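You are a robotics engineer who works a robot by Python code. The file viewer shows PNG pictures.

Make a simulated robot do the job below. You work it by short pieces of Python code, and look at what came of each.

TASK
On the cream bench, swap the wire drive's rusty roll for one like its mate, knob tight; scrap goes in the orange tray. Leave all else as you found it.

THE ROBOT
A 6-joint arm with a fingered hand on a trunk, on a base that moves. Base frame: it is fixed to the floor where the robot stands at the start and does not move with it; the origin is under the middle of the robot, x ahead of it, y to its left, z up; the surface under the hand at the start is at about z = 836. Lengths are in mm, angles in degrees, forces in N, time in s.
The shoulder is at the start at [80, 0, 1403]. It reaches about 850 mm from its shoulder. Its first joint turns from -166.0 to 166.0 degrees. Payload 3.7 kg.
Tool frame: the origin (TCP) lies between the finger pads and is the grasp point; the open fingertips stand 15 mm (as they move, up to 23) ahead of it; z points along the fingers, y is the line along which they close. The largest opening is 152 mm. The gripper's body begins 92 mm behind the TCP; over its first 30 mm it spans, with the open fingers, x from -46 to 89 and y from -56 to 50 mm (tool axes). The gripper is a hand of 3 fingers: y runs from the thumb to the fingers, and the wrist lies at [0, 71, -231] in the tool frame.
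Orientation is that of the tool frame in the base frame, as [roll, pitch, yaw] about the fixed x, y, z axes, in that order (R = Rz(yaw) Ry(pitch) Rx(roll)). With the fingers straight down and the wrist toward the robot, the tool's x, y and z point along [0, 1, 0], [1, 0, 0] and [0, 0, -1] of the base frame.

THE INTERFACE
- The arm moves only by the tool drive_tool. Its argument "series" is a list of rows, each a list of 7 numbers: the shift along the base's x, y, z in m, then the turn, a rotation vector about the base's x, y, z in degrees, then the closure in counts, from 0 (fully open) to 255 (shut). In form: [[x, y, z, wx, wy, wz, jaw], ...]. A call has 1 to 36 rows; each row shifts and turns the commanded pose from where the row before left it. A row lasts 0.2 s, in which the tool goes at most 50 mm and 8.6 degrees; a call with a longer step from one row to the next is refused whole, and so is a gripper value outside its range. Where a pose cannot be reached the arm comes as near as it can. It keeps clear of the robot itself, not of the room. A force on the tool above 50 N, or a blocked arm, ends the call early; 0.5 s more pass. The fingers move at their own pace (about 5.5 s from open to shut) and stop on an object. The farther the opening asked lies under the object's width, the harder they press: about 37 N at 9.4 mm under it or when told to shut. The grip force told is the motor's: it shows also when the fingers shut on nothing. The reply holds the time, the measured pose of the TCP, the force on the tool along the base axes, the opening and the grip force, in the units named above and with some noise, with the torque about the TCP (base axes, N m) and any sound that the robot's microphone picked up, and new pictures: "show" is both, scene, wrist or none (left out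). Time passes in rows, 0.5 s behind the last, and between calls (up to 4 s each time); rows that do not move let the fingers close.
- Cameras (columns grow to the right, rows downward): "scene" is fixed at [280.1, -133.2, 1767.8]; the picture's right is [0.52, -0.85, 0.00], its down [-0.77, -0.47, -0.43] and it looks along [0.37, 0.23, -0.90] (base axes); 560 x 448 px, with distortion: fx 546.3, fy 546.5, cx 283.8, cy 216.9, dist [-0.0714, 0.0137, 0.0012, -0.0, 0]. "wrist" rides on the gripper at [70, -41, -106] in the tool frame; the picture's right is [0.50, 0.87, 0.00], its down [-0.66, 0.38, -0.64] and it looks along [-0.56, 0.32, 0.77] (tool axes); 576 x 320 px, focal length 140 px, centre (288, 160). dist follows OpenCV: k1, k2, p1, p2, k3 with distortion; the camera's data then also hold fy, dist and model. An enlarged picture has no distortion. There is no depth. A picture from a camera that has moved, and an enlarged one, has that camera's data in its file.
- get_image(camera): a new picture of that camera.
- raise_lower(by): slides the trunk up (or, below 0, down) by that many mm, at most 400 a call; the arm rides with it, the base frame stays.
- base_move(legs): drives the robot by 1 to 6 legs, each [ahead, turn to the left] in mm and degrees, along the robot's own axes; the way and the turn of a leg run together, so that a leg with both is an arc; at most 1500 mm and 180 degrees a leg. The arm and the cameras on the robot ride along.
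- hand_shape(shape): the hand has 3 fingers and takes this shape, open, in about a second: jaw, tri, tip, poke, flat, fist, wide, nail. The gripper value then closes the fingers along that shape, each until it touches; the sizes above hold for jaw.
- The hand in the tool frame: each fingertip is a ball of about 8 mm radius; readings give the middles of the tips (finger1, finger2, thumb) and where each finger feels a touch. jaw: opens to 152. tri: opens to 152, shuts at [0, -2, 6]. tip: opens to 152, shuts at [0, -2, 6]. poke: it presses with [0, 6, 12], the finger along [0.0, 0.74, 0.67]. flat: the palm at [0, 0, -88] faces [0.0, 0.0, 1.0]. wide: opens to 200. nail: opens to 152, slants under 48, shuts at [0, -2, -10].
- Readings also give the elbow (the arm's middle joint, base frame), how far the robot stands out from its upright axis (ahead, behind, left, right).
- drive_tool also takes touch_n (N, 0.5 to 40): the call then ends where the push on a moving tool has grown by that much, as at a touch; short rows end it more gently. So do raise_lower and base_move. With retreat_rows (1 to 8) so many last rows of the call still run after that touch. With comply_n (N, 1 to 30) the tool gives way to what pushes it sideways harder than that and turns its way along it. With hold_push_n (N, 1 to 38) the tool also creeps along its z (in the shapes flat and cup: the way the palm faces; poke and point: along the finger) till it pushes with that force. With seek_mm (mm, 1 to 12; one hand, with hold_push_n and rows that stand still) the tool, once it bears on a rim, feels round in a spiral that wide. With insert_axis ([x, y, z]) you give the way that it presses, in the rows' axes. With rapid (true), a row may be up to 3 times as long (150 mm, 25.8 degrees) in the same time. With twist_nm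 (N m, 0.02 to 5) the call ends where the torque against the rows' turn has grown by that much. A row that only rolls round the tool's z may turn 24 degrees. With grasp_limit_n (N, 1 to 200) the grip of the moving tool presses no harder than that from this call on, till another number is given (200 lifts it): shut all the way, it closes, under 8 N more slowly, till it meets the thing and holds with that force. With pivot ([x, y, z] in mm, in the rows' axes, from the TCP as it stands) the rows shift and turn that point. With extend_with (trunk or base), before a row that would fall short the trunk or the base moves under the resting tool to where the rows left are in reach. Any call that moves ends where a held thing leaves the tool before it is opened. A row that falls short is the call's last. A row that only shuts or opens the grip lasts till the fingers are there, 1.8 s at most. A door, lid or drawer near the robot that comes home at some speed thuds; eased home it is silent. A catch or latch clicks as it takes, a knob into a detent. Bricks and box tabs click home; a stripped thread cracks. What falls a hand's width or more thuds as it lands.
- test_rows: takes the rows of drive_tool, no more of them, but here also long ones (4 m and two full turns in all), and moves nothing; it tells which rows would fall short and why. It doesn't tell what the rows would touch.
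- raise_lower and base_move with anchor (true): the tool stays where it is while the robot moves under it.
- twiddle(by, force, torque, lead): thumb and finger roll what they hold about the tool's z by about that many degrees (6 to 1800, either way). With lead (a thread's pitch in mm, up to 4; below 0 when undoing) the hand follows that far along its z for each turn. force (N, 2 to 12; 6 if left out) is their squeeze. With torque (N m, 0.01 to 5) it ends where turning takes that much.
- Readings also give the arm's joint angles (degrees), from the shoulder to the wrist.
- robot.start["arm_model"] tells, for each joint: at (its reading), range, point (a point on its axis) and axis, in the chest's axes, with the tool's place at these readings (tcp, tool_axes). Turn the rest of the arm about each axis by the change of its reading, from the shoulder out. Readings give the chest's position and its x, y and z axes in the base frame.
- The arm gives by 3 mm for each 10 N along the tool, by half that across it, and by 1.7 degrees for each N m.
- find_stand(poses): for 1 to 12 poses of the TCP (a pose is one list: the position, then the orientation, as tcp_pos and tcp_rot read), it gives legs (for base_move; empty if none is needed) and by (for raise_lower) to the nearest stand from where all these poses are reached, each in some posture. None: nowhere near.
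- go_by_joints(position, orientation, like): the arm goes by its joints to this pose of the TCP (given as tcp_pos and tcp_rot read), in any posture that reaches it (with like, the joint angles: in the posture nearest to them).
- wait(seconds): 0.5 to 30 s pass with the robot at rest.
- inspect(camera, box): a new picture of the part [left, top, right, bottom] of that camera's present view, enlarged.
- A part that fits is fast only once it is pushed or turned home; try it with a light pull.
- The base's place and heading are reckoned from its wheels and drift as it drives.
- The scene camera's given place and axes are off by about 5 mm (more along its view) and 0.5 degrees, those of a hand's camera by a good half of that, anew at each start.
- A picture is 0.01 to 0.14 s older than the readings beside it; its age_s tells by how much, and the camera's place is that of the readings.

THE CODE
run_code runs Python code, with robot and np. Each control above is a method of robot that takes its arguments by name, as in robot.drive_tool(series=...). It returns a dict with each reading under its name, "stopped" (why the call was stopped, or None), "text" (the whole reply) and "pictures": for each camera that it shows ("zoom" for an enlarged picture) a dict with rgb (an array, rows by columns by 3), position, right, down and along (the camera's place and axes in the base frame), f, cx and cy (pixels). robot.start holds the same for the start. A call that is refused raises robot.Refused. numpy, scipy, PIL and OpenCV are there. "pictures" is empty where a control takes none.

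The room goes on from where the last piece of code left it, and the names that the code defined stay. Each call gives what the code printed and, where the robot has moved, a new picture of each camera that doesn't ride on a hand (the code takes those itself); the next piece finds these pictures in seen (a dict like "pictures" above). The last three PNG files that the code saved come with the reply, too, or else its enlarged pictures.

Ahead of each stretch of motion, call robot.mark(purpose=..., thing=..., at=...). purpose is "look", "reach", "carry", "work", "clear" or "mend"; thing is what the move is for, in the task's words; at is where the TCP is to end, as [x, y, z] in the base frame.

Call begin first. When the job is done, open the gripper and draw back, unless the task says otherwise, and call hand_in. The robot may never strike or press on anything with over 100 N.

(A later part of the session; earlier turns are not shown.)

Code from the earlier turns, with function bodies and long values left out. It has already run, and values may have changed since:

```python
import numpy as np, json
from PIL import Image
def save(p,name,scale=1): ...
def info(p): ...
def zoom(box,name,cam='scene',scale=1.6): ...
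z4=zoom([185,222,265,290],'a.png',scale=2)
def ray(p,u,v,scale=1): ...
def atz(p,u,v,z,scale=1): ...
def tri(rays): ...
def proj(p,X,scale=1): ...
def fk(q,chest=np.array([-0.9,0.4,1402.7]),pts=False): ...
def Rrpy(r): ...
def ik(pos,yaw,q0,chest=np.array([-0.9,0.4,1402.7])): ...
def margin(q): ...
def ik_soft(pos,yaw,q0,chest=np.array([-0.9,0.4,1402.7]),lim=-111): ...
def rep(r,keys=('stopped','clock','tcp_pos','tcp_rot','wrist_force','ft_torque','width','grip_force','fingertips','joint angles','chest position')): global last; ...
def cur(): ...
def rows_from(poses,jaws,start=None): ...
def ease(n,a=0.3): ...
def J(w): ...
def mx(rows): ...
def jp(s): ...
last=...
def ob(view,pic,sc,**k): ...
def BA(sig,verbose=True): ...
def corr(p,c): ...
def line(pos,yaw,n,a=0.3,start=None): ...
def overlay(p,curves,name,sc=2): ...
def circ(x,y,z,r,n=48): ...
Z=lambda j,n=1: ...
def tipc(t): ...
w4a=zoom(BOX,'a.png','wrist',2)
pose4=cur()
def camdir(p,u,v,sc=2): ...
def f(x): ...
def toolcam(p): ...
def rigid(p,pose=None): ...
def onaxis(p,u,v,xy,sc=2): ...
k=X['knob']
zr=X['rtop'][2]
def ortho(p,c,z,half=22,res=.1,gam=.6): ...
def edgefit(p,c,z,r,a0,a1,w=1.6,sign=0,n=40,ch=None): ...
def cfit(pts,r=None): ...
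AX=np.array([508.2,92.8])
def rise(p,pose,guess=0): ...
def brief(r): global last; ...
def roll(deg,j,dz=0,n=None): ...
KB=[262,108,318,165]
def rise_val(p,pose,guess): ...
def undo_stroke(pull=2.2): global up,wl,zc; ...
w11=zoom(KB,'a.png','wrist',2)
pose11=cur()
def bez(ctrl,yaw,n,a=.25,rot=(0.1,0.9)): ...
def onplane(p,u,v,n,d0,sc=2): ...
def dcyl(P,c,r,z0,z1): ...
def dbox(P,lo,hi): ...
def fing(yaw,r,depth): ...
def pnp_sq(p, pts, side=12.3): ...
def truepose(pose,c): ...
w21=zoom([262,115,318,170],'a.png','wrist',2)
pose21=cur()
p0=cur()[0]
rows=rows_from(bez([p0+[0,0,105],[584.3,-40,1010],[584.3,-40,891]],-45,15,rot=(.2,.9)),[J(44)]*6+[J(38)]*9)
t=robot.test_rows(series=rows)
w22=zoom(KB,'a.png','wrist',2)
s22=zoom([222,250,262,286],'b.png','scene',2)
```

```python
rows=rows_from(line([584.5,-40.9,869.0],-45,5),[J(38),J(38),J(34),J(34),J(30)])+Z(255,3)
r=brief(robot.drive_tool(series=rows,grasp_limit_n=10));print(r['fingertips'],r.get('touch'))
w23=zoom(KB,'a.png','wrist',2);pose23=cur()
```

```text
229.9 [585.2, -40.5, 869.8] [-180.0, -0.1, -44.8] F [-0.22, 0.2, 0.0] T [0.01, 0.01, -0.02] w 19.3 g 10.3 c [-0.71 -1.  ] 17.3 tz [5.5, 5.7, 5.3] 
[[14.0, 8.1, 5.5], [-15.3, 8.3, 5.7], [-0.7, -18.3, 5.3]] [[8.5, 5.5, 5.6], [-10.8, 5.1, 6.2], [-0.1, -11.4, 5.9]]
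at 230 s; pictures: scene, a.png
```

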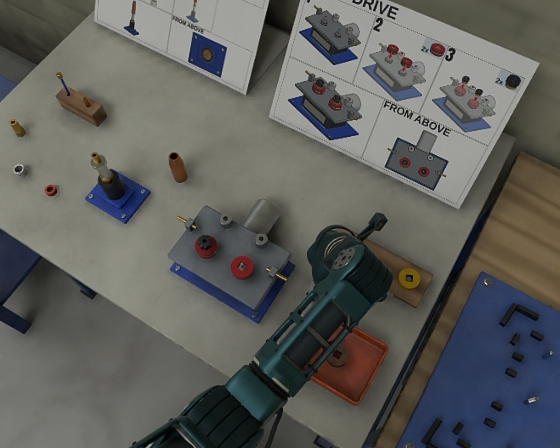

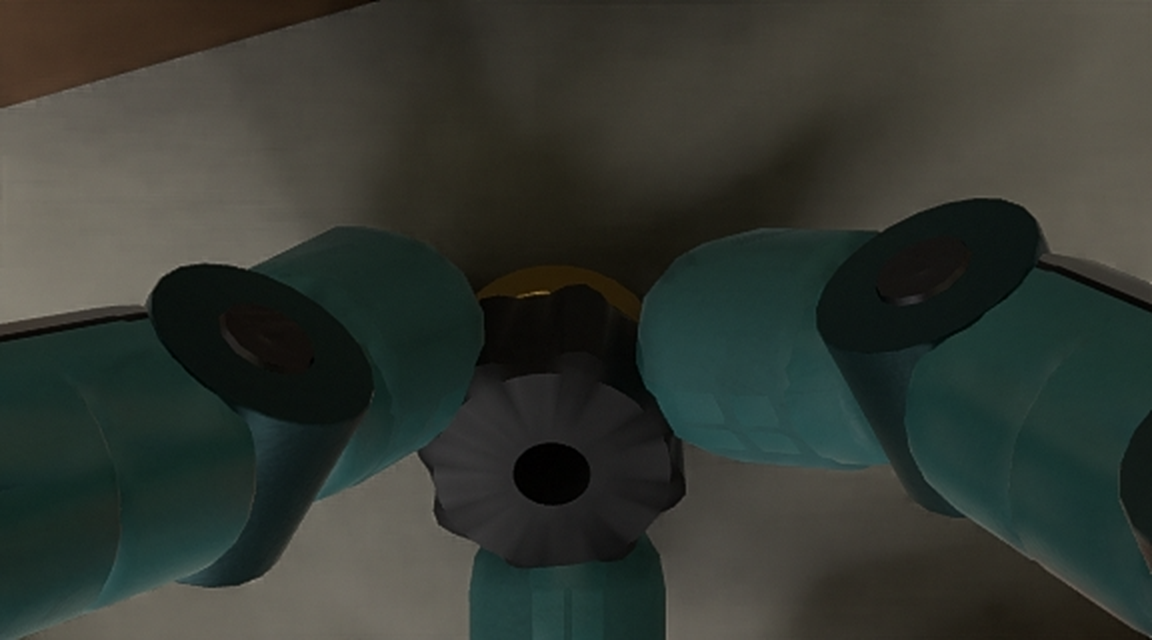

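```python
robot.mark(purpose='carry',thing='knob, onto the stud',at=[508.5,93,960])
brief(robot.raise_lower(by=109));print(last['chest position'])
p0=cur()[0]
rows=rows_from(bez([[560,0,992],[515,82,988],[509.2,92.8,973.5]],28,13,rot=(0,1)),255);print(mx(rows));t=robot.test_rows(series=rows);print(t['text'])
if 'every row' in t['text']:
    brief(robot.drive_tool(series=rows+Z(255)))
    w24=zoom(KB,'a.png','wrist',2);pose24=cur()
    w24c=zoom([215,45,385,170],'b.png','wrist',2)
```

```text
231.8 [585.9, -39.7, 977.2] [-180.0, 0.0, -44.8] F [-0.7, 0.2, -0.2] T [-0.04, 0.01, 0.0] w 19.3 g 10.0 c [-0.71 -1.  ] 17.3 tz [5.5, 5.7, 5.3] 
[0.2, -0.4, 1474.8]
(np.float64(16.0), np.float64(7.5))
every row is in reach
fingertips at the last pose, as now bent (base frame): [[525.0, 92.0, 969.0], [500.0, 78.0, 969.0], [500.0, 109.0, 969.0]]
235.1 [509.9, 93.2, 975.7] [179.9, -0.1, 28.1] F [0.0, -0.6, -0.2] T [-0.03, -0.01, -0.03] w 18.9 g 10.1 c [-0.71 -1.  ] 17.3 tz [5.5, 5.7, 5.3]
at 235 s; pictures: scene, a.png, b.png
```

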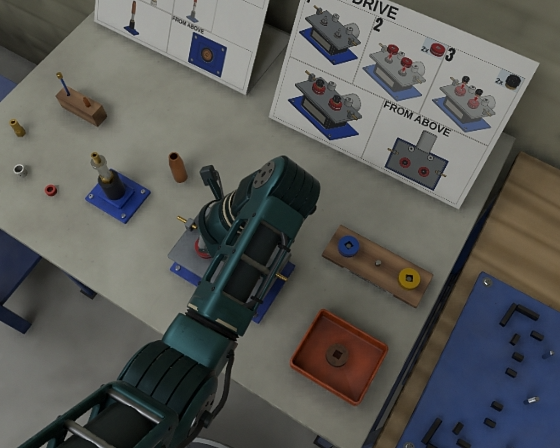

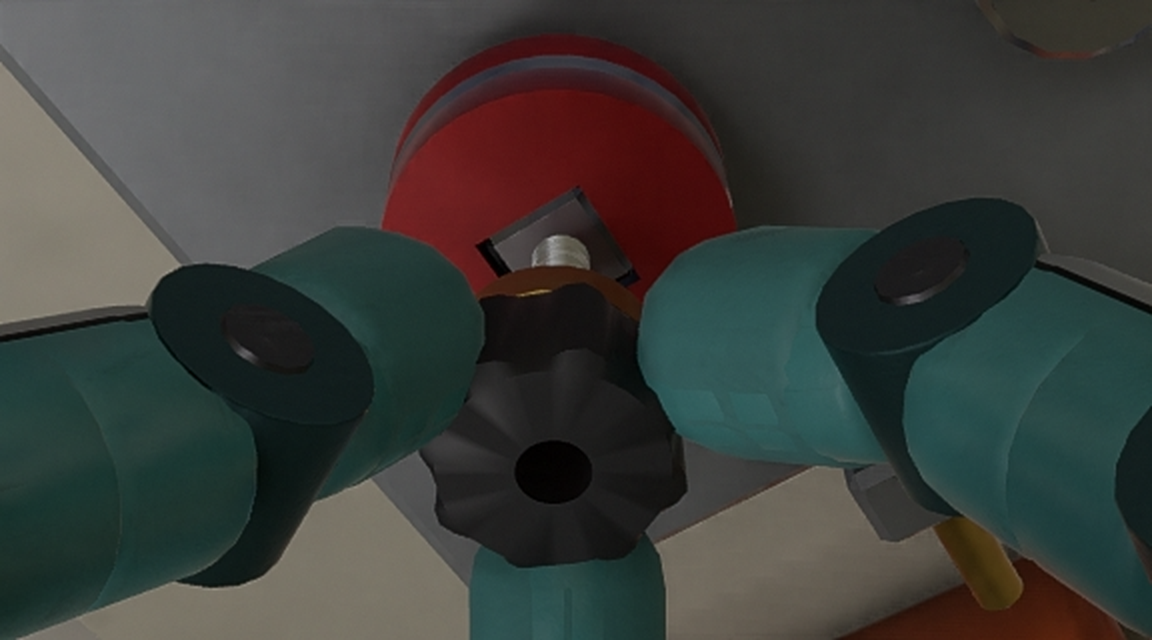

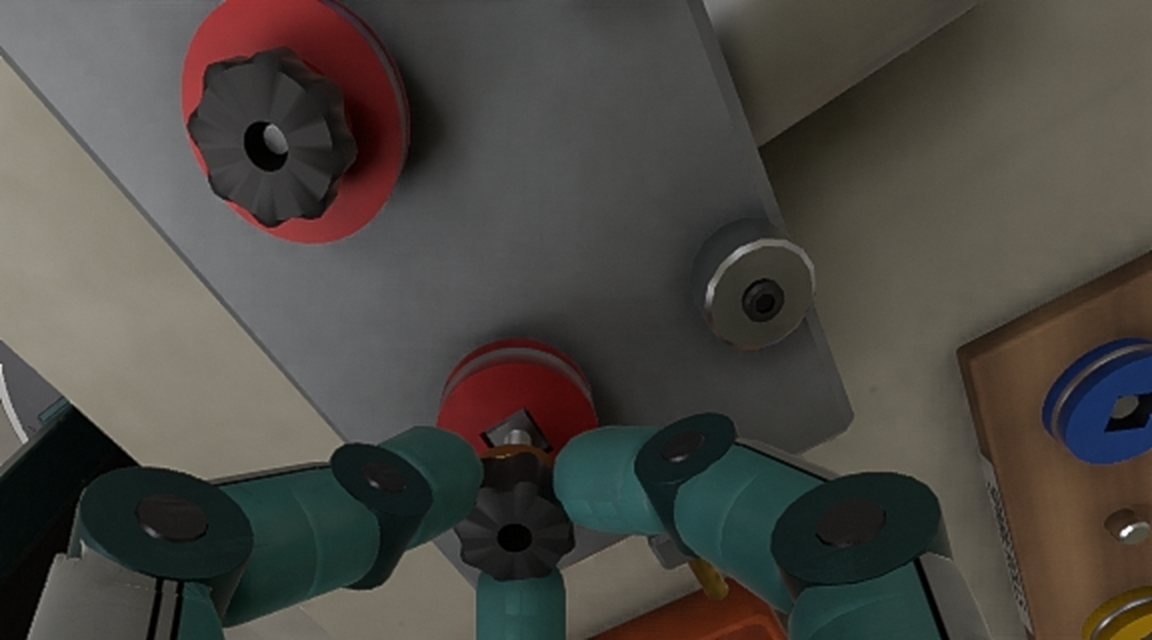

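```python
ob('S',s22,2,bA=(531,282),bB=(688,374),bD=(426,432))
ob('W24',rigid(w24,pose24),2,bA=(579,184),bB=(640,277),bD=(474,244))
ob('W21',rigid(w21,pose21),2,bB=(610,322),bA=(473,379),stud=(578,487))
ob('W24',rigid(w24c,pose24),2,mate=(266,146),id1=(765,302))
C,X=BA({'S':(6,.5),'*':(1.2,.2)},False);print(C['W24'],X['bA'],X['bB'],X['bD'],X['stud'])
AXB=(X['knob'][:2]+X['stud'][:2])/2
t,R=truepose(pose24,C['W24']);pc=corr(rigid(w24,pose24),C['W24']);print(t,'by tips',AXB-(t+R@np.array([-.71,-1,19]))[:2])
for dz in (-.5,0,.5,1):
    h=cfit(edgefit(pc,t[:2],t[2]-dz,3.2,0,360,3,1));print(dz,AXB-h[:2],h[2].round(2))
print('ref on thread', cfit(edgefit(corr(rigid(w4a,pose4),C['W4']),AXB,X['knob'][2],3.2,0,360,2,1)))
```

```text
[-0.59  0.34  0.1   0.01  0.04 -0.05] [514.53  99.63 938.78] [514.53  87.32 938.8 ] [502.09  99.67 938.8 ] [508.37  93.3  949.48]
[509.18  93.59 975.82] by tips [ 0.25 -0.86]
-0.5 [ 0.37 -0.62] 3.28
0 [ 0.56 -0.31] 3.3
0.5 [ 0.75 -0.02] 3.31
1 [0.94 0.3 ] 3.32
ref on thread [508.28  93.29   3.26]
at 235 s; pictures: none, as the robot has not moved
```

```python
rows=[[.00045,-.0005,-.003,0,0,0,255],[0,0,-.003,0,0,0,255]]+[[0,0,-.0012,0,0,0,255]]*12
r=brief(robot.drive_tool(series=rows,touch_n=3.5))
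w25=zoom(KB,'a.png','wrist',2);pose25=cur()
def rise_red(p,pose,guess):
    p=rigid(p,pose);d=p['position']-k;az=np.degrees(np.arctan2(d[1],d[0]))
    h=cfit(edgefit(p,AX,k[2]+guess,3.2,0,360,2.6,1)); b=cfit(edgefit(p,AX,zr-14,18,az-35,az+35,2,-1,ch=[1,-1,0]),18.3)
    u=np.array([np.cos(np.radians(az)),np.sin(np.radians(az))])
    return round(float(guess+0.4+(b[:2]-h[:2])@u*(d[2]-guess)/np.linalg.norm(d[:2])),2),h,b[:2]
print(rise_red(w25,pose25,pose25[0][2]-956.6))
```

```text
237.7 [509.1, 93.1, 959.8] [-180.0, 0.0, 28.1] F [-0.2, 0.0, -1.9] T [-0.03, 0.02, -0.02] w 18.9 g 9.9 c [-0.71 -1.  ] 17.3 tz [5.5, 5.7, 5.3] ["stopped in row 11: the force on the tool changed by as much as was asked; the commanded pose now lies on the row's line, as far along as the tool got"]
(2.93, array([507.94,  93.37,   3.26]), array([507.47,  93.1 ]))
at 238 s; pictures: scene, a.png
```

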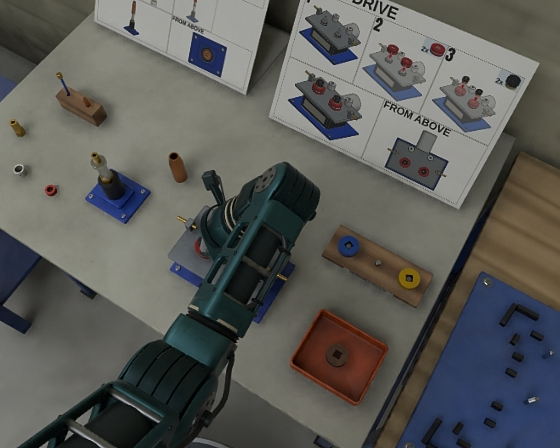

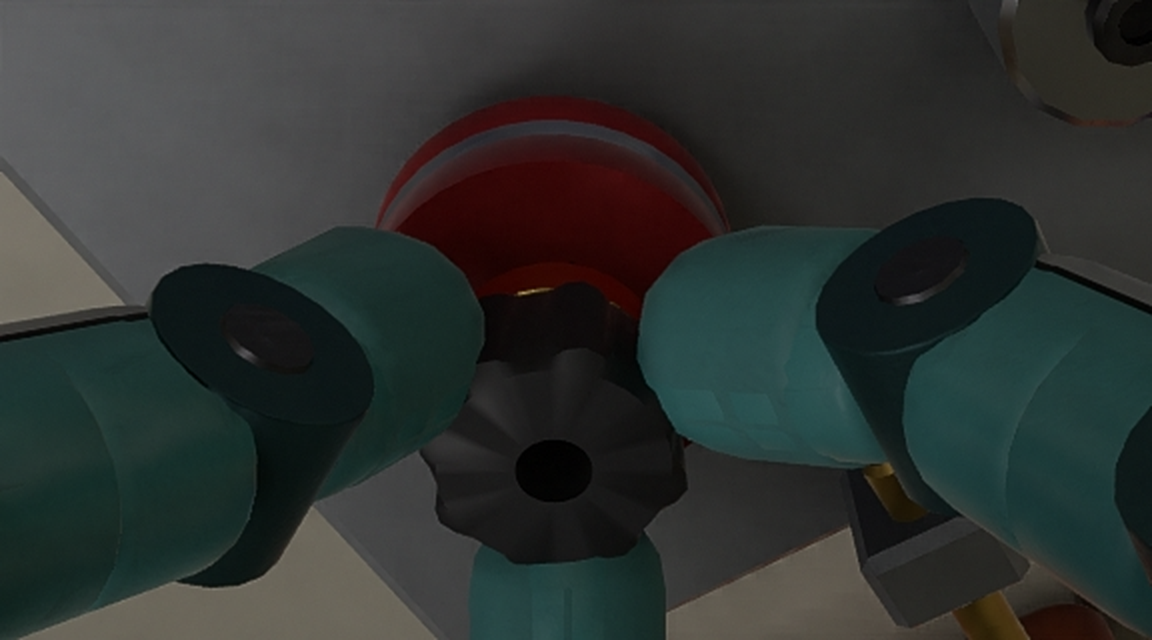

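```python
robot.mark(purpose='work',thing='knob, screw it tight',at=[508.5,93,956.5])
r=brief(robot.drive_tool(series=[[0,0,-.001,0,0,0,255]]+roll(-94,255,dz=-.6)+Z(255,3),twist_nm=.15))
wl=zoom(KB,'a.png','wrist',2);print(rise_red(wl,cur(),2.5))
```

```text
240.4 [507.8, 91.3, 960.2] [-180.0, -0.3, -66.2] F [-2.63, -0.87, -0.71] T [-0.02, 0.03, -0.01] w 19.4 g 9.9 c [-0.71 -0.42] 17.0 tz [5.5, 5.7, 5.0] 
(2.57, array([506.81,  93.02,   3.28]), array([506.75,  93.32]))
at 240 s; pictures: scene, a.png
```

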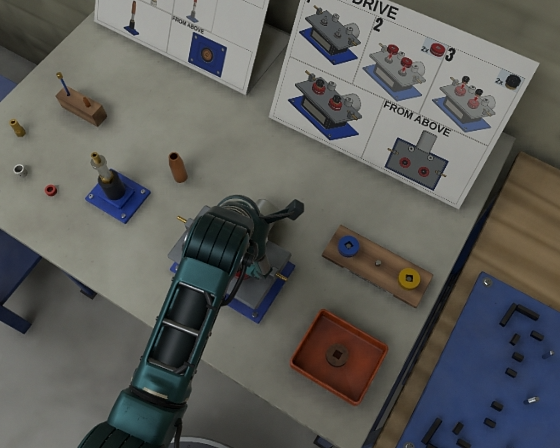

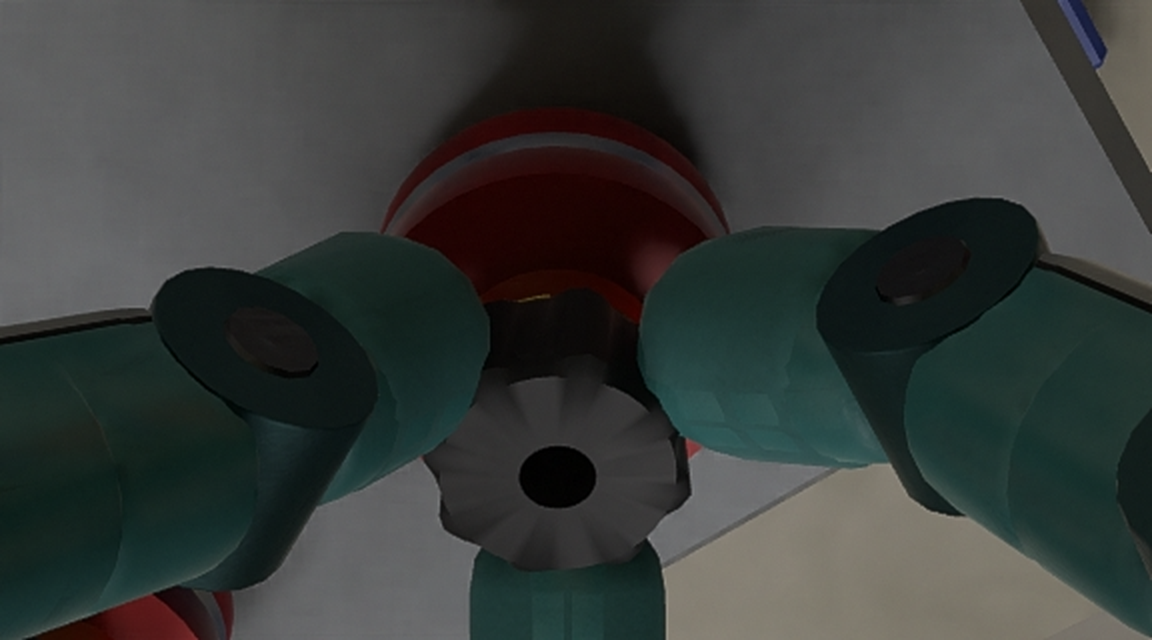

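```python
done=[94];up=2.57
def do_stroke(dz0,push,lim=10,tw=.15,dxy=(0,0)):
    global up,wl
    back=roll(94,J(29),dz=dz0);back[3][0]+=dxy[0]/1000;back[3][1]+=dxy[1]/1000
    r=brief(robot.drive_tool(series=Z(J(29))+back+Z(255,2),grasp_limit_n=lim))
    if r['stopped']: return False
    r=brief(robot.drive_tool(series=roll(-94,255,dz=-push)+Z(255,2),twist_nm=tw))
    wl=zoom(KB,'a.png','wrist',2);up,h,b=rise_red(wl,cur(),max(up-.3,0));done.append(94);print('   rise',up,h,sum(done))
    return not r['stopped']
do_stroke(-.8,1.5,dxy=(-.3,.3)) and do_stroke(1.2,1.5)
```

```text
244.4 [510.0, 93.5, 959.1] [-179.9, -0.1, 28.1] F [0.51, 0.03, -0.08] T [0.04, 0.0, -0.04] w 19.8 g 7.3 c [ 0.11 -0.14] 17.6 tz [5.5, 5.7, 6.2] 
246.3 [508.3, 91.2, 957.8] [-179.8, -0.4, -66.3] F [-2.75, -0.96, -0.17] T [-0.03, 0.03, 0.04] w 19.0 g 10.1 c [-0.68 -0.  ] 16.8 tz [5.9, 5.7, 6.0] 
   rise 2.0 [507.89  92.49   3.26] 188
250.1 [509.0, 92.5, 958.5] [-179.8, -0.3, 27.9] F [0.53, 0.14, 0.02] T [-0.02, -0.01, 0.0] w 20.5 g 7.0 c [ 0.04 -0.67] 17.4 tz [6.1, 5.9, 6.4] 
252.4 [507.8, 92.1, 958.6] [-179.9, -0.1, -66.3] F [-3.68, -0.08, 1.44] T [-0.01, 0.04, 0.04] w 20.3 g 10.2 c [-0.21  0.11] 16.8 tz [5.6, 5.9, 4.8] 
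   rise 2.08 [506.86  93.55   3.29] 282
at 252 s; pictures: scene, a.png
```

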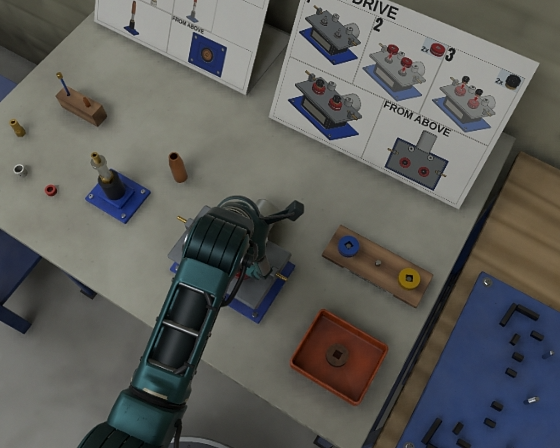

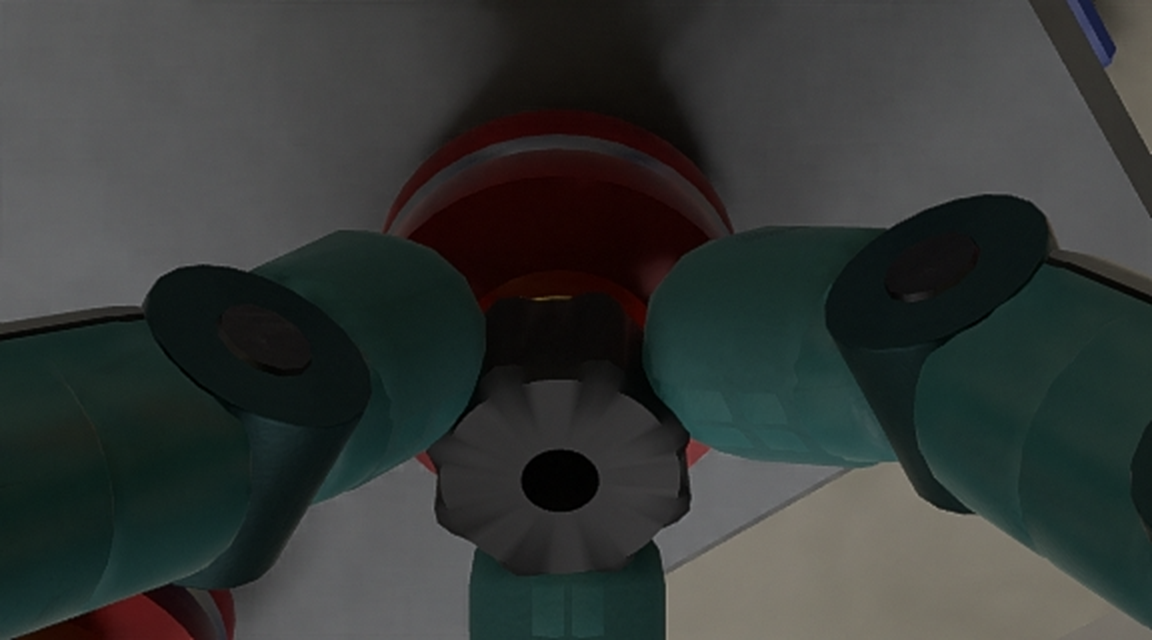

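```python
ok=do_stroke(1.2,1.5,dxy=(-.5,0))
for i in range(3):
    if not ok: break
    ok=do_stroke(1.2,1.5)
```

```text
256.5 [507.5, 91.7, 956.9] [179.8, -0.1, 27.8] F [-0.41, 0.76, -0.53] T [0.01, 0.01, 0.0] w 19.1 g 7.6 c [ 2.33 -0.61] 17.8 tz [5.9, 5.6, 6.7] 
258.8 [507.1, 91.8, 957.1] [-179.8, 0.1, -66.3] F [-1.6, 1.38, 1.6] T [0.03, 0.01, -0.01] w 19.0 g 10.3 c [ 1.01 -1.13] 17.0 tz [5.8, 5.6, 5.7] 
   rise 1.82 [506.64  92.44   3.29] 376
262.7 [506.9, 91.6, 956.9] [180.0, -0.2, 28.2] F [-0.48, 1.19, -0.06] T [0.03, -0.01, -0.02] w 18.4 g 9.9 c [ 1.01 -1.13] 17.0 tz [5.8, 5.6, 5.7] 
264.6 [508.6, 93.6, 955.9] [-179.7, 0.2, -66.4] F [-1.16, 2.41, -0.21] T [0.02, 0.0, 0.04] w 18.4 g 10.2 c [0.36 0.05] 16.9 tz [5.8, 5.7, 5.7] 
   rise 1.26 [508.06  93.97   3.26] 470
268.9 [508.5, 93.3, 955.9] [-179.9, -0.3, 27.8] F [-0.08, 0.97, 0.11] T [0.01, 0.02, 0.01] w 20.6 g 7.9 c [ 0.41 -0.53] 17.4 tz [5.3, 5.3, 5.8] 
271.2 [508.5, 93.5, 955.5] [-179.8, 0.0, -65.8] F [-1.32, 1.31, 0.16] T [0.02, 0.01, 0.05] w 20.5 g 9.4 c [-0.36 -0.5 ] 17.4 tz [5.1, 6.6, 5.8] 
   rise 1.01 [507.89  94.13   3.28] 564
275.4 [507.7, 93.6, 956.4] [-179.8, -0.3, 27.8] F [-0.23, 0.76, -0.04] T [0.02, -0.03, -0.02] w 20.5 g 6.3 c [ 0.72 -0.47] 17.4 tz [5.7, 5.4, 5.8] 
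277.3 [508.9, 92.5, 955.3] [-179.6, 0.0, -66.1] F [-2.68, 2.17, 1.44] T [0.03, 0.0, 0.05] w 20.4 g 10.4 c [0.27 0.47] 17.2 tz [5.4, 4.8, 6.0] 
   rise 0.63 [508.34  92.42   3.26] 658
at 277 s; pictures: scene, a.png
```

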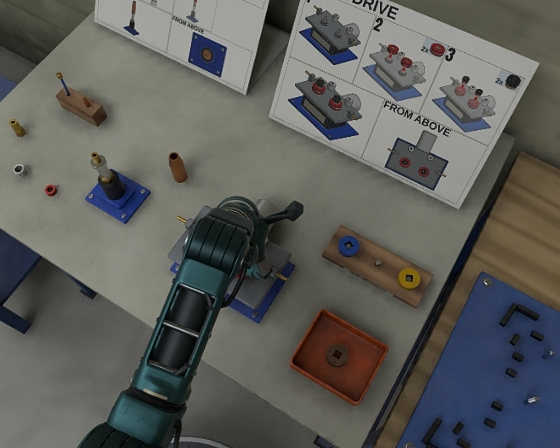

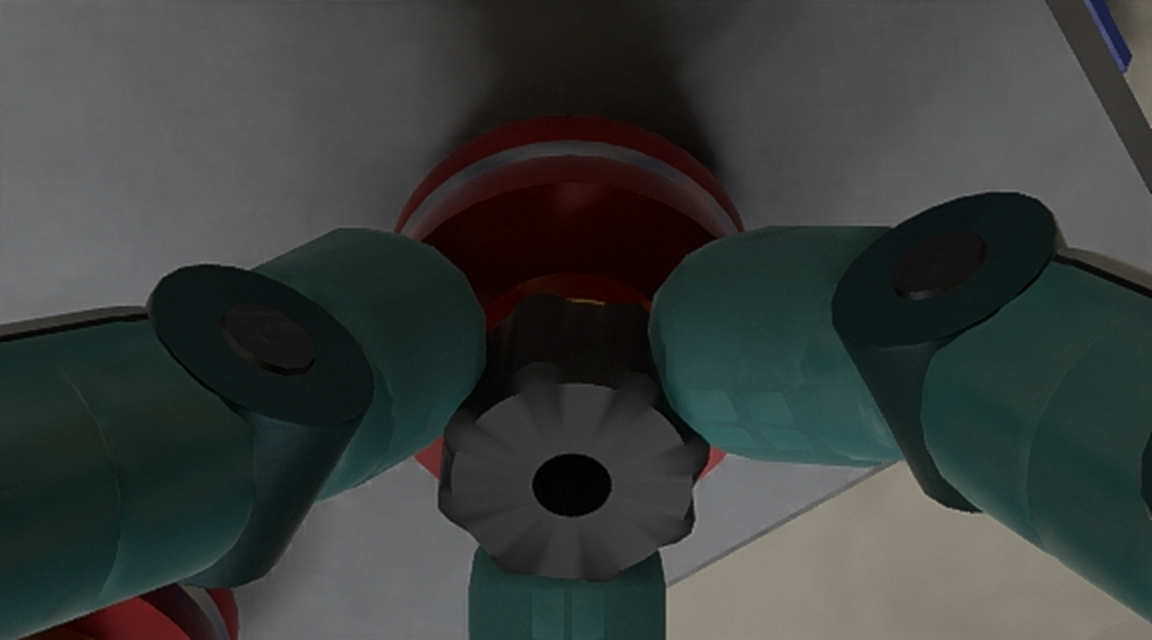

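```python
ok=do_stroke(1.8,.8,dxy=(0,.4),lim=14)
for i in range(2):
    if not ok or abs(last['ft_torque'][2])>.1: break
    ok=do_stroke(.6,.8,lim=14)
```

```text
281.5 [507.6, 93.6, 955.1] [-179.9, -0.4, 28.0] F [-1.14, 0.15, -0.17] T [0.03, 0.0, 0.05] w 20.5 g 13.9 c [0.93 0.02] 16.8 tz [5.4, 4.8, 5.4] 
283.8 [507.5, 94.5, 955.1] [-179.7, -0.2, -66.5] F [-1.17, 2.43, 0.03] T [0.02, 0.04, 0.01] w 20.4 g 14.3 c [ 1.49 -0.31] 16.5 tz [5.4, 6.4, 5.4] 
   rise 0.34 [507.38  94.06   3.27] 752
287.9 [507.3, 94.3, 955.3] [-179.8, -0.3, 28.0] F [-0.39, 0.3, -0.32] T [0.02, 0.03, -0.01] w 20.6 g 10.8 c [0.5  1.21] 16.6 tz [5.4, 4.6, 4.7] 
290.0 [508.8, 93.6, 955.0] [-179.8, -0.1, -66.1] F [1.49, 1.53, -0.04] T [0.02, -0.02, -0.01] w 21.5 g 14.0 c [0.5  1.21] 16.6 tz [5.4, 4.6, 4.7] 
   rise 0.15 [507.69  93.27   3.27] 846
294.1 [508.6, 92.5, 955.6] [180.0, -0.1, 28.1] F [-0.75, 0.61, 0.35] T [0.02, 0.01, -0.04] w 20.5 g 13.9 c [ 1.06 -0.4 ] 17.0 tz [5.4, 5.2, 5.4] 
296.3 [508.8, 95.4, 956.3] [-179.6, -0.3, -66.4] F [-1.25, 3.39, -0.04] T [0.07, 0.02, 0.02] w 19.6 g 14.0 c [0.02 1.18] 17.1 tz [5.4, 5.2, 6.5] 
   rise 0.29 [507.82  95.19   3.29] 940
at 296 s; pictures: scene, a.png
```

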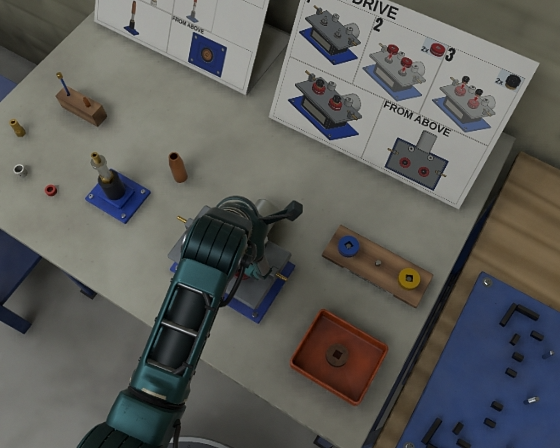

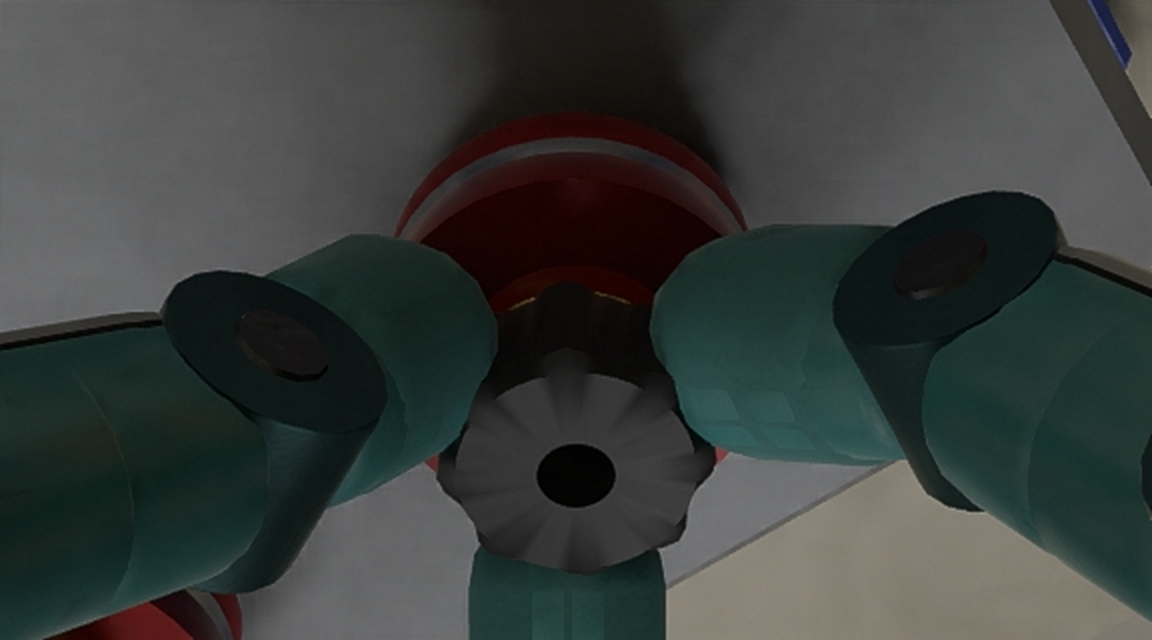

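```python
ok=do_stroke(.6,.8,dxy=(0,.3),lim=14)
if ok and abs(last['ft_torque'][2])<.08:
    save(wl,'b.png',2);ok=do_stroke(.6,.8,lim=14)
```

```text
300.7 [507.8, 93.8, 955.2] [-179.9, 0.1, 28.0] F [-1.19, -0.06, 0.1] T [0.01, 0.03, -0.02] w 19.4 g 13.9 c [-0.13  1.15] 17.0 tz [5.8, 6.2, 6.5] 
303.1 [509.8, 92.6, 954.7] [180.0, -0.1, -66.0] F [-0.51, 0.47, -0.16] T [0.01, 0.01, 0.02] w 19.4 g 13.8 c [-0.22  1.2 ] 17.1 tz [5.8, 5.1, 6.5] 
   rise -0.66 [509.16  91.51   3.23] 1034
307.2 [508.3, 93.2, 955.7] [-179.9, 0.0, 28.0] F [0.15, -0.36, 0.08] T [0.0, 0.01, 0.03] w 20.6 g 10.1 c [-0.8   0.62] 17.3 tz [5.7, 5.7, 5.5] 
309.5 [507.9, 92.9, 955.4] [-179.9, -0.3, -65.8] F [-0.83, -0.44, 0.2] T [0.03, 0.02, 0.07] w 20.8 g 13.4 c [-0.6   0.08] 16.7 tz [5.0, 5.5, 5.5] 
   rise -0.82 [507.94  92.77   3.23] 1128
at 309 s; pictures: scene, b.png, a.png
```

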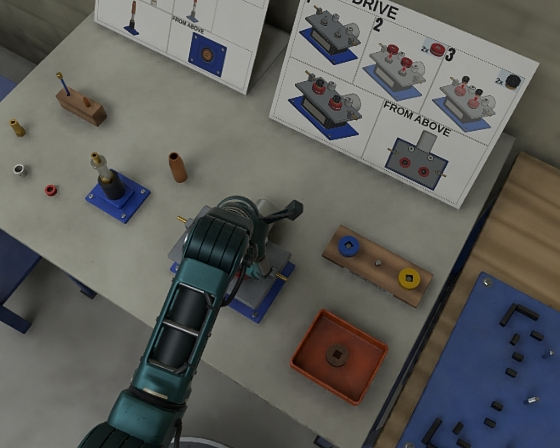

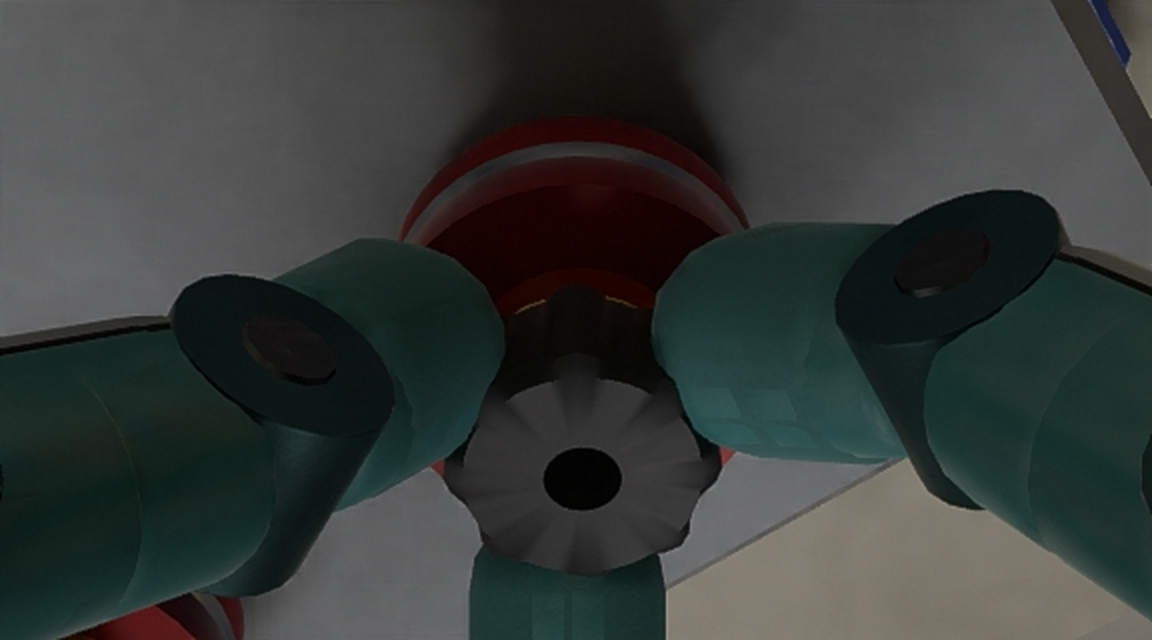

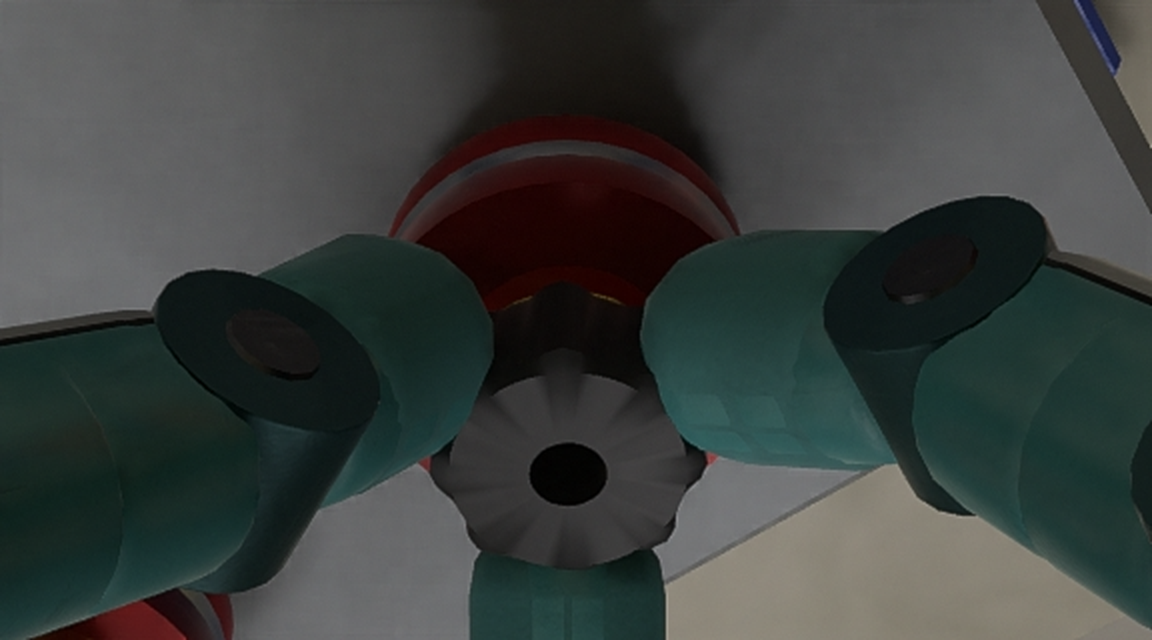

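```python
r=brief(robot.drive_tool(series=Z(J(29))+roll(94,J(29),dz=.6)+Z(255,2),grasp_limit_n=24))
wa=zoom(KB,'a.png','wrist',2);pa=cur()
r=brief(robot.drive_tool(series=[[0,0,0,0,0,-3,255]]*30,twist_nm=.2))
wb=zoom(KB,'b.png','wrist',2);pb=cur();print(rise_red(wa,pa,0),rise_red(wb,pb,0))
```

```text
314.3 [507.8, 93.3, 956.9] [-179.9, 0.1, 28.0] F [-1.18, -0.93, -0.27] T [-0.02, 0.02, 0.0] w 20.5 g 22.6 c [0.22 0.08] 16.7 tz [4.5, 6.7, 5.5] 
318.5 [507.9, 94.3, 955.6] [180.0, -0.1, 3.4] F [-0.9, -0.6, 0.0] T [-0.04, 0.0, 0.13] w 21.2 g 23.9 c [-0.04  0.1 ] 16.9 tz [4.5, 4.6, 5.1] ['stopped in row 9: the torque grew by the amount asked; the commanded pose is now the measured one']
(0.14, array([507.88,  93.12,   3.29]), array([507.62,  93.07])) (-0.39, array([508.85,  93.84,   3.25]), array([508.25,  93.73]))
at 318 s; pictures: scene, a.png, b.png
```

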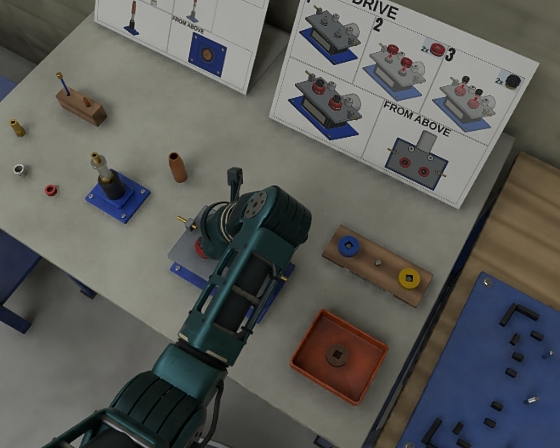

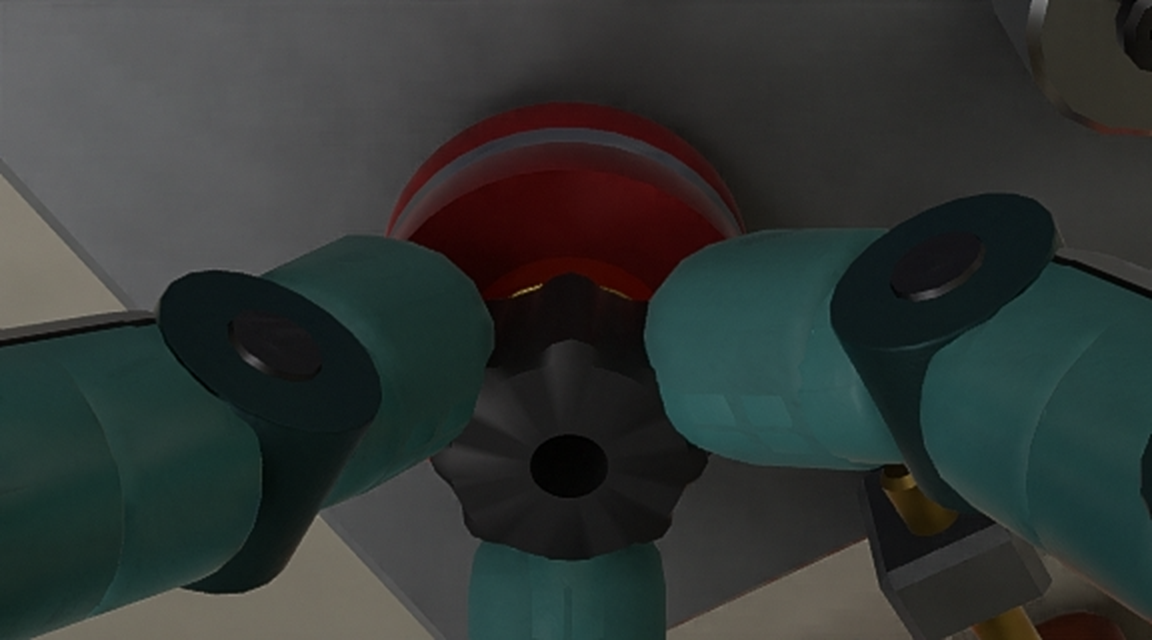

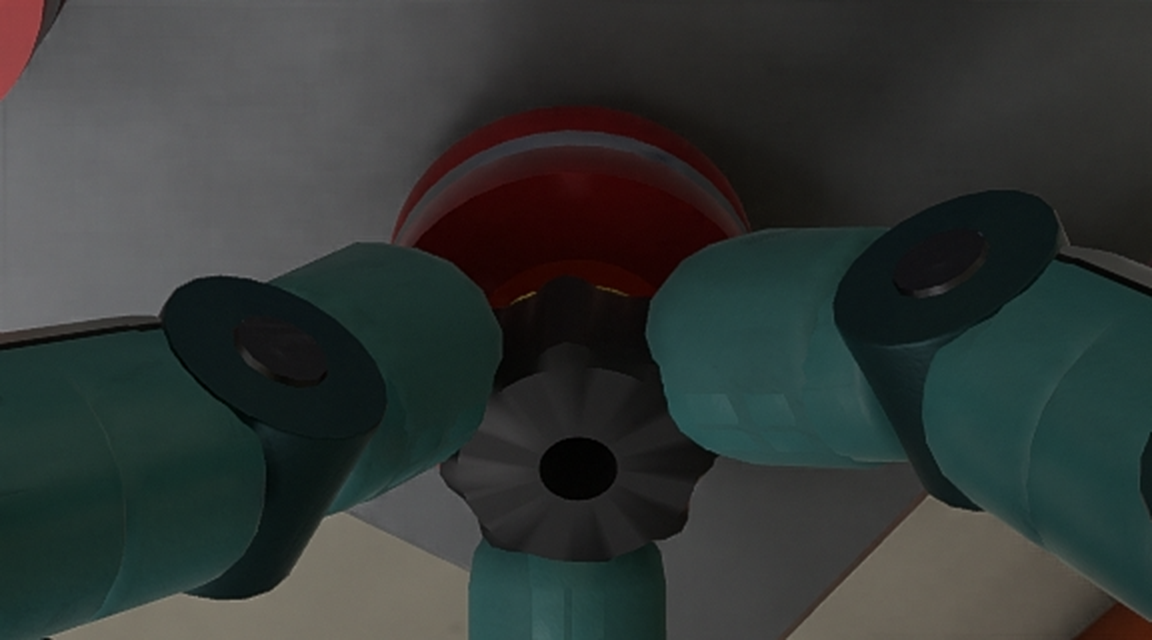

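```python
def lobe(p,pose):
    p=rigid(p,pose);h=cfit(edgefit(p,AX,k[2],3.2,0,360,2.6,1));d=p['position']-k;az=np.arctan2(d[1],d[0])
    return ortho(p,h,k[2],14,.06,.5)
r=brief(robot.drive_tool(series=[[0,0,0,0,0,-1.5,255]]*24,twist_nm=.22))
wc=zoom(KB,'b.png','wrist',2);pc_=cur();print(rise_red(wc,pc_,0))
Image.fromarray(np.hstack([lobe(wa,pa),lobe(wb,pb),lobe(wc,pc_)])).save('a.png')
```

```text
326.2 [507.9, 95.8, 955.7] [179.6, -0.3, -19.1] F [0.1, 0.2, 0.9] T [-0.02, 0.01, 0.29] w 21.0 g 23.4 c [0.39 0.35] 17.2 tz [5.5, 4.6, 5.1] ['stopped in row 17: the torque grew by the amount asked; the commanded pose is now the measured one']
(-0.41, array([508.52,  94.45,   3.25]), array([507.91,  94.5 ]))
at 326 s; pictures: scene, b.png, a.png
```

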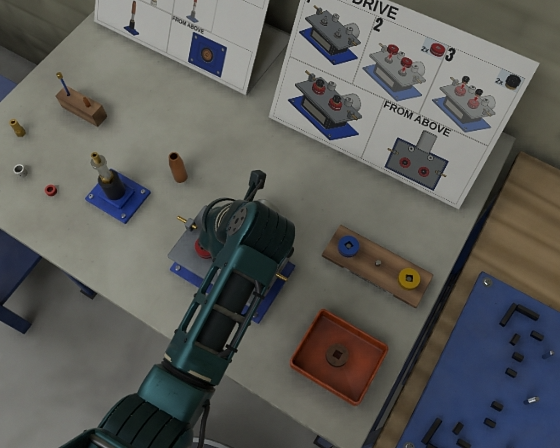

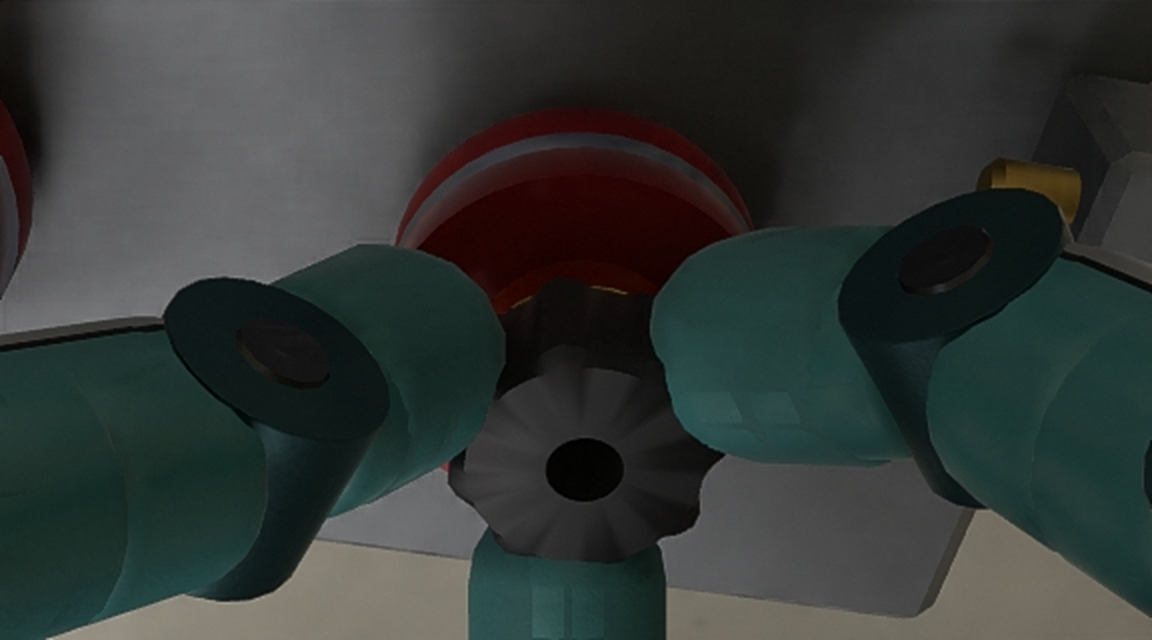

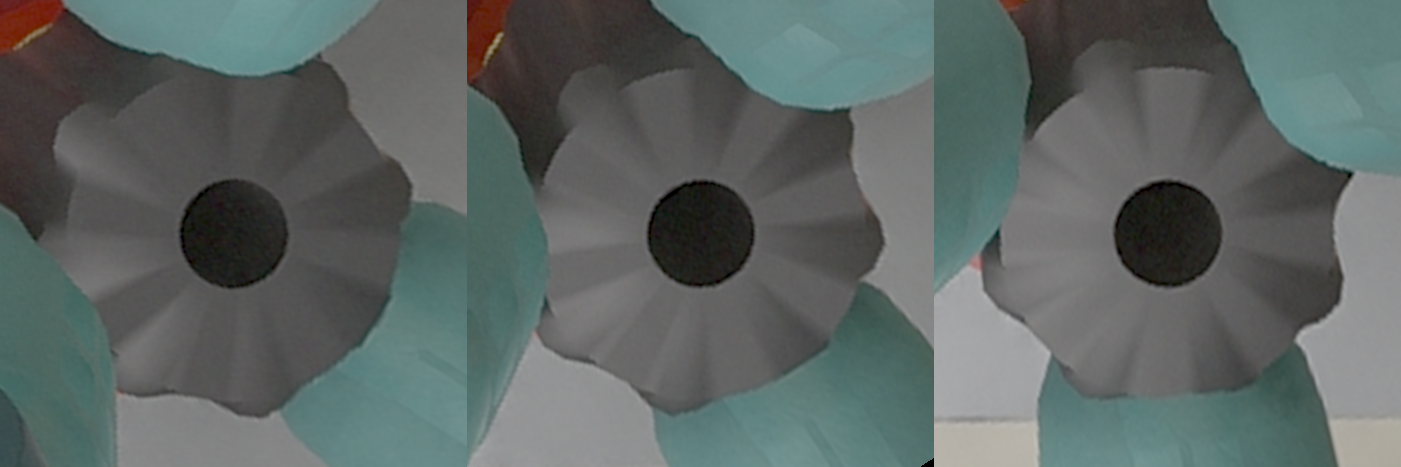

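```python
p0=cur()[0]
robot.mark(purpose='clear',thing='knob',at=[490,-20,1070])
rows=Z(J(36))+rows_from(bez([p0+[0,0,85],[500,40,1070],[490,-20,1070]],-40,14,rot=(.25,1)),[J(36)]*4+[0]*10);print(mx(rows));t=robot.test_rows(series=rows);print(t['text'])
if 'every row' in t['text']:
    brief(robot.drive_tool(series=rows+Z(0)))
    f1=zoom([185,222,265,290],'a.png',scale=2)
    f2=zoom([150,180,450,420],'b.png',scale=2)
    save(robot.get_image(camera='wrist')['pictures']['wrist'],'c.png',2)
    for nm,p in (('before',z4),('after',f1)):
        q=corr(p,C['S']);print(nm,cfit(edgefit(q,X['knob'][:2],X['knob'][2],3.25,-70,130,1.2,1),3.25),cfit(edgefit(q,X['mate'][:2],X['mate'][2],3.25,-70,130,1.2,1)))
```

```text
(np.float64(17.6), np.float64(2.6))
every row is in reach
fingertips at the last pose, as now bent (base frame): [[495.0, -38.0, 1064.0], [474.0, -19.0, 1065.0], [500.0, -10.0, 1065.0]]
331.0 [489.0, -20.8, 1069.6] [-179.6, 0.2, -40.2] F [0.4, -0.1, -0.4] T [0.0, 0.02, 0.02] w 152.1 g 0.0 c [ 0.11 -0.58] 84.2 tz [6.6, 5.9, 7.0] 
before [508.39  93.39   0.  ] [507.71 164.99   3.31]
after [508.39  93.38   0.  ] [507.71 164.99   3.32]
at 331 s; pictures: scene, a.png, b.png, c.png
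```

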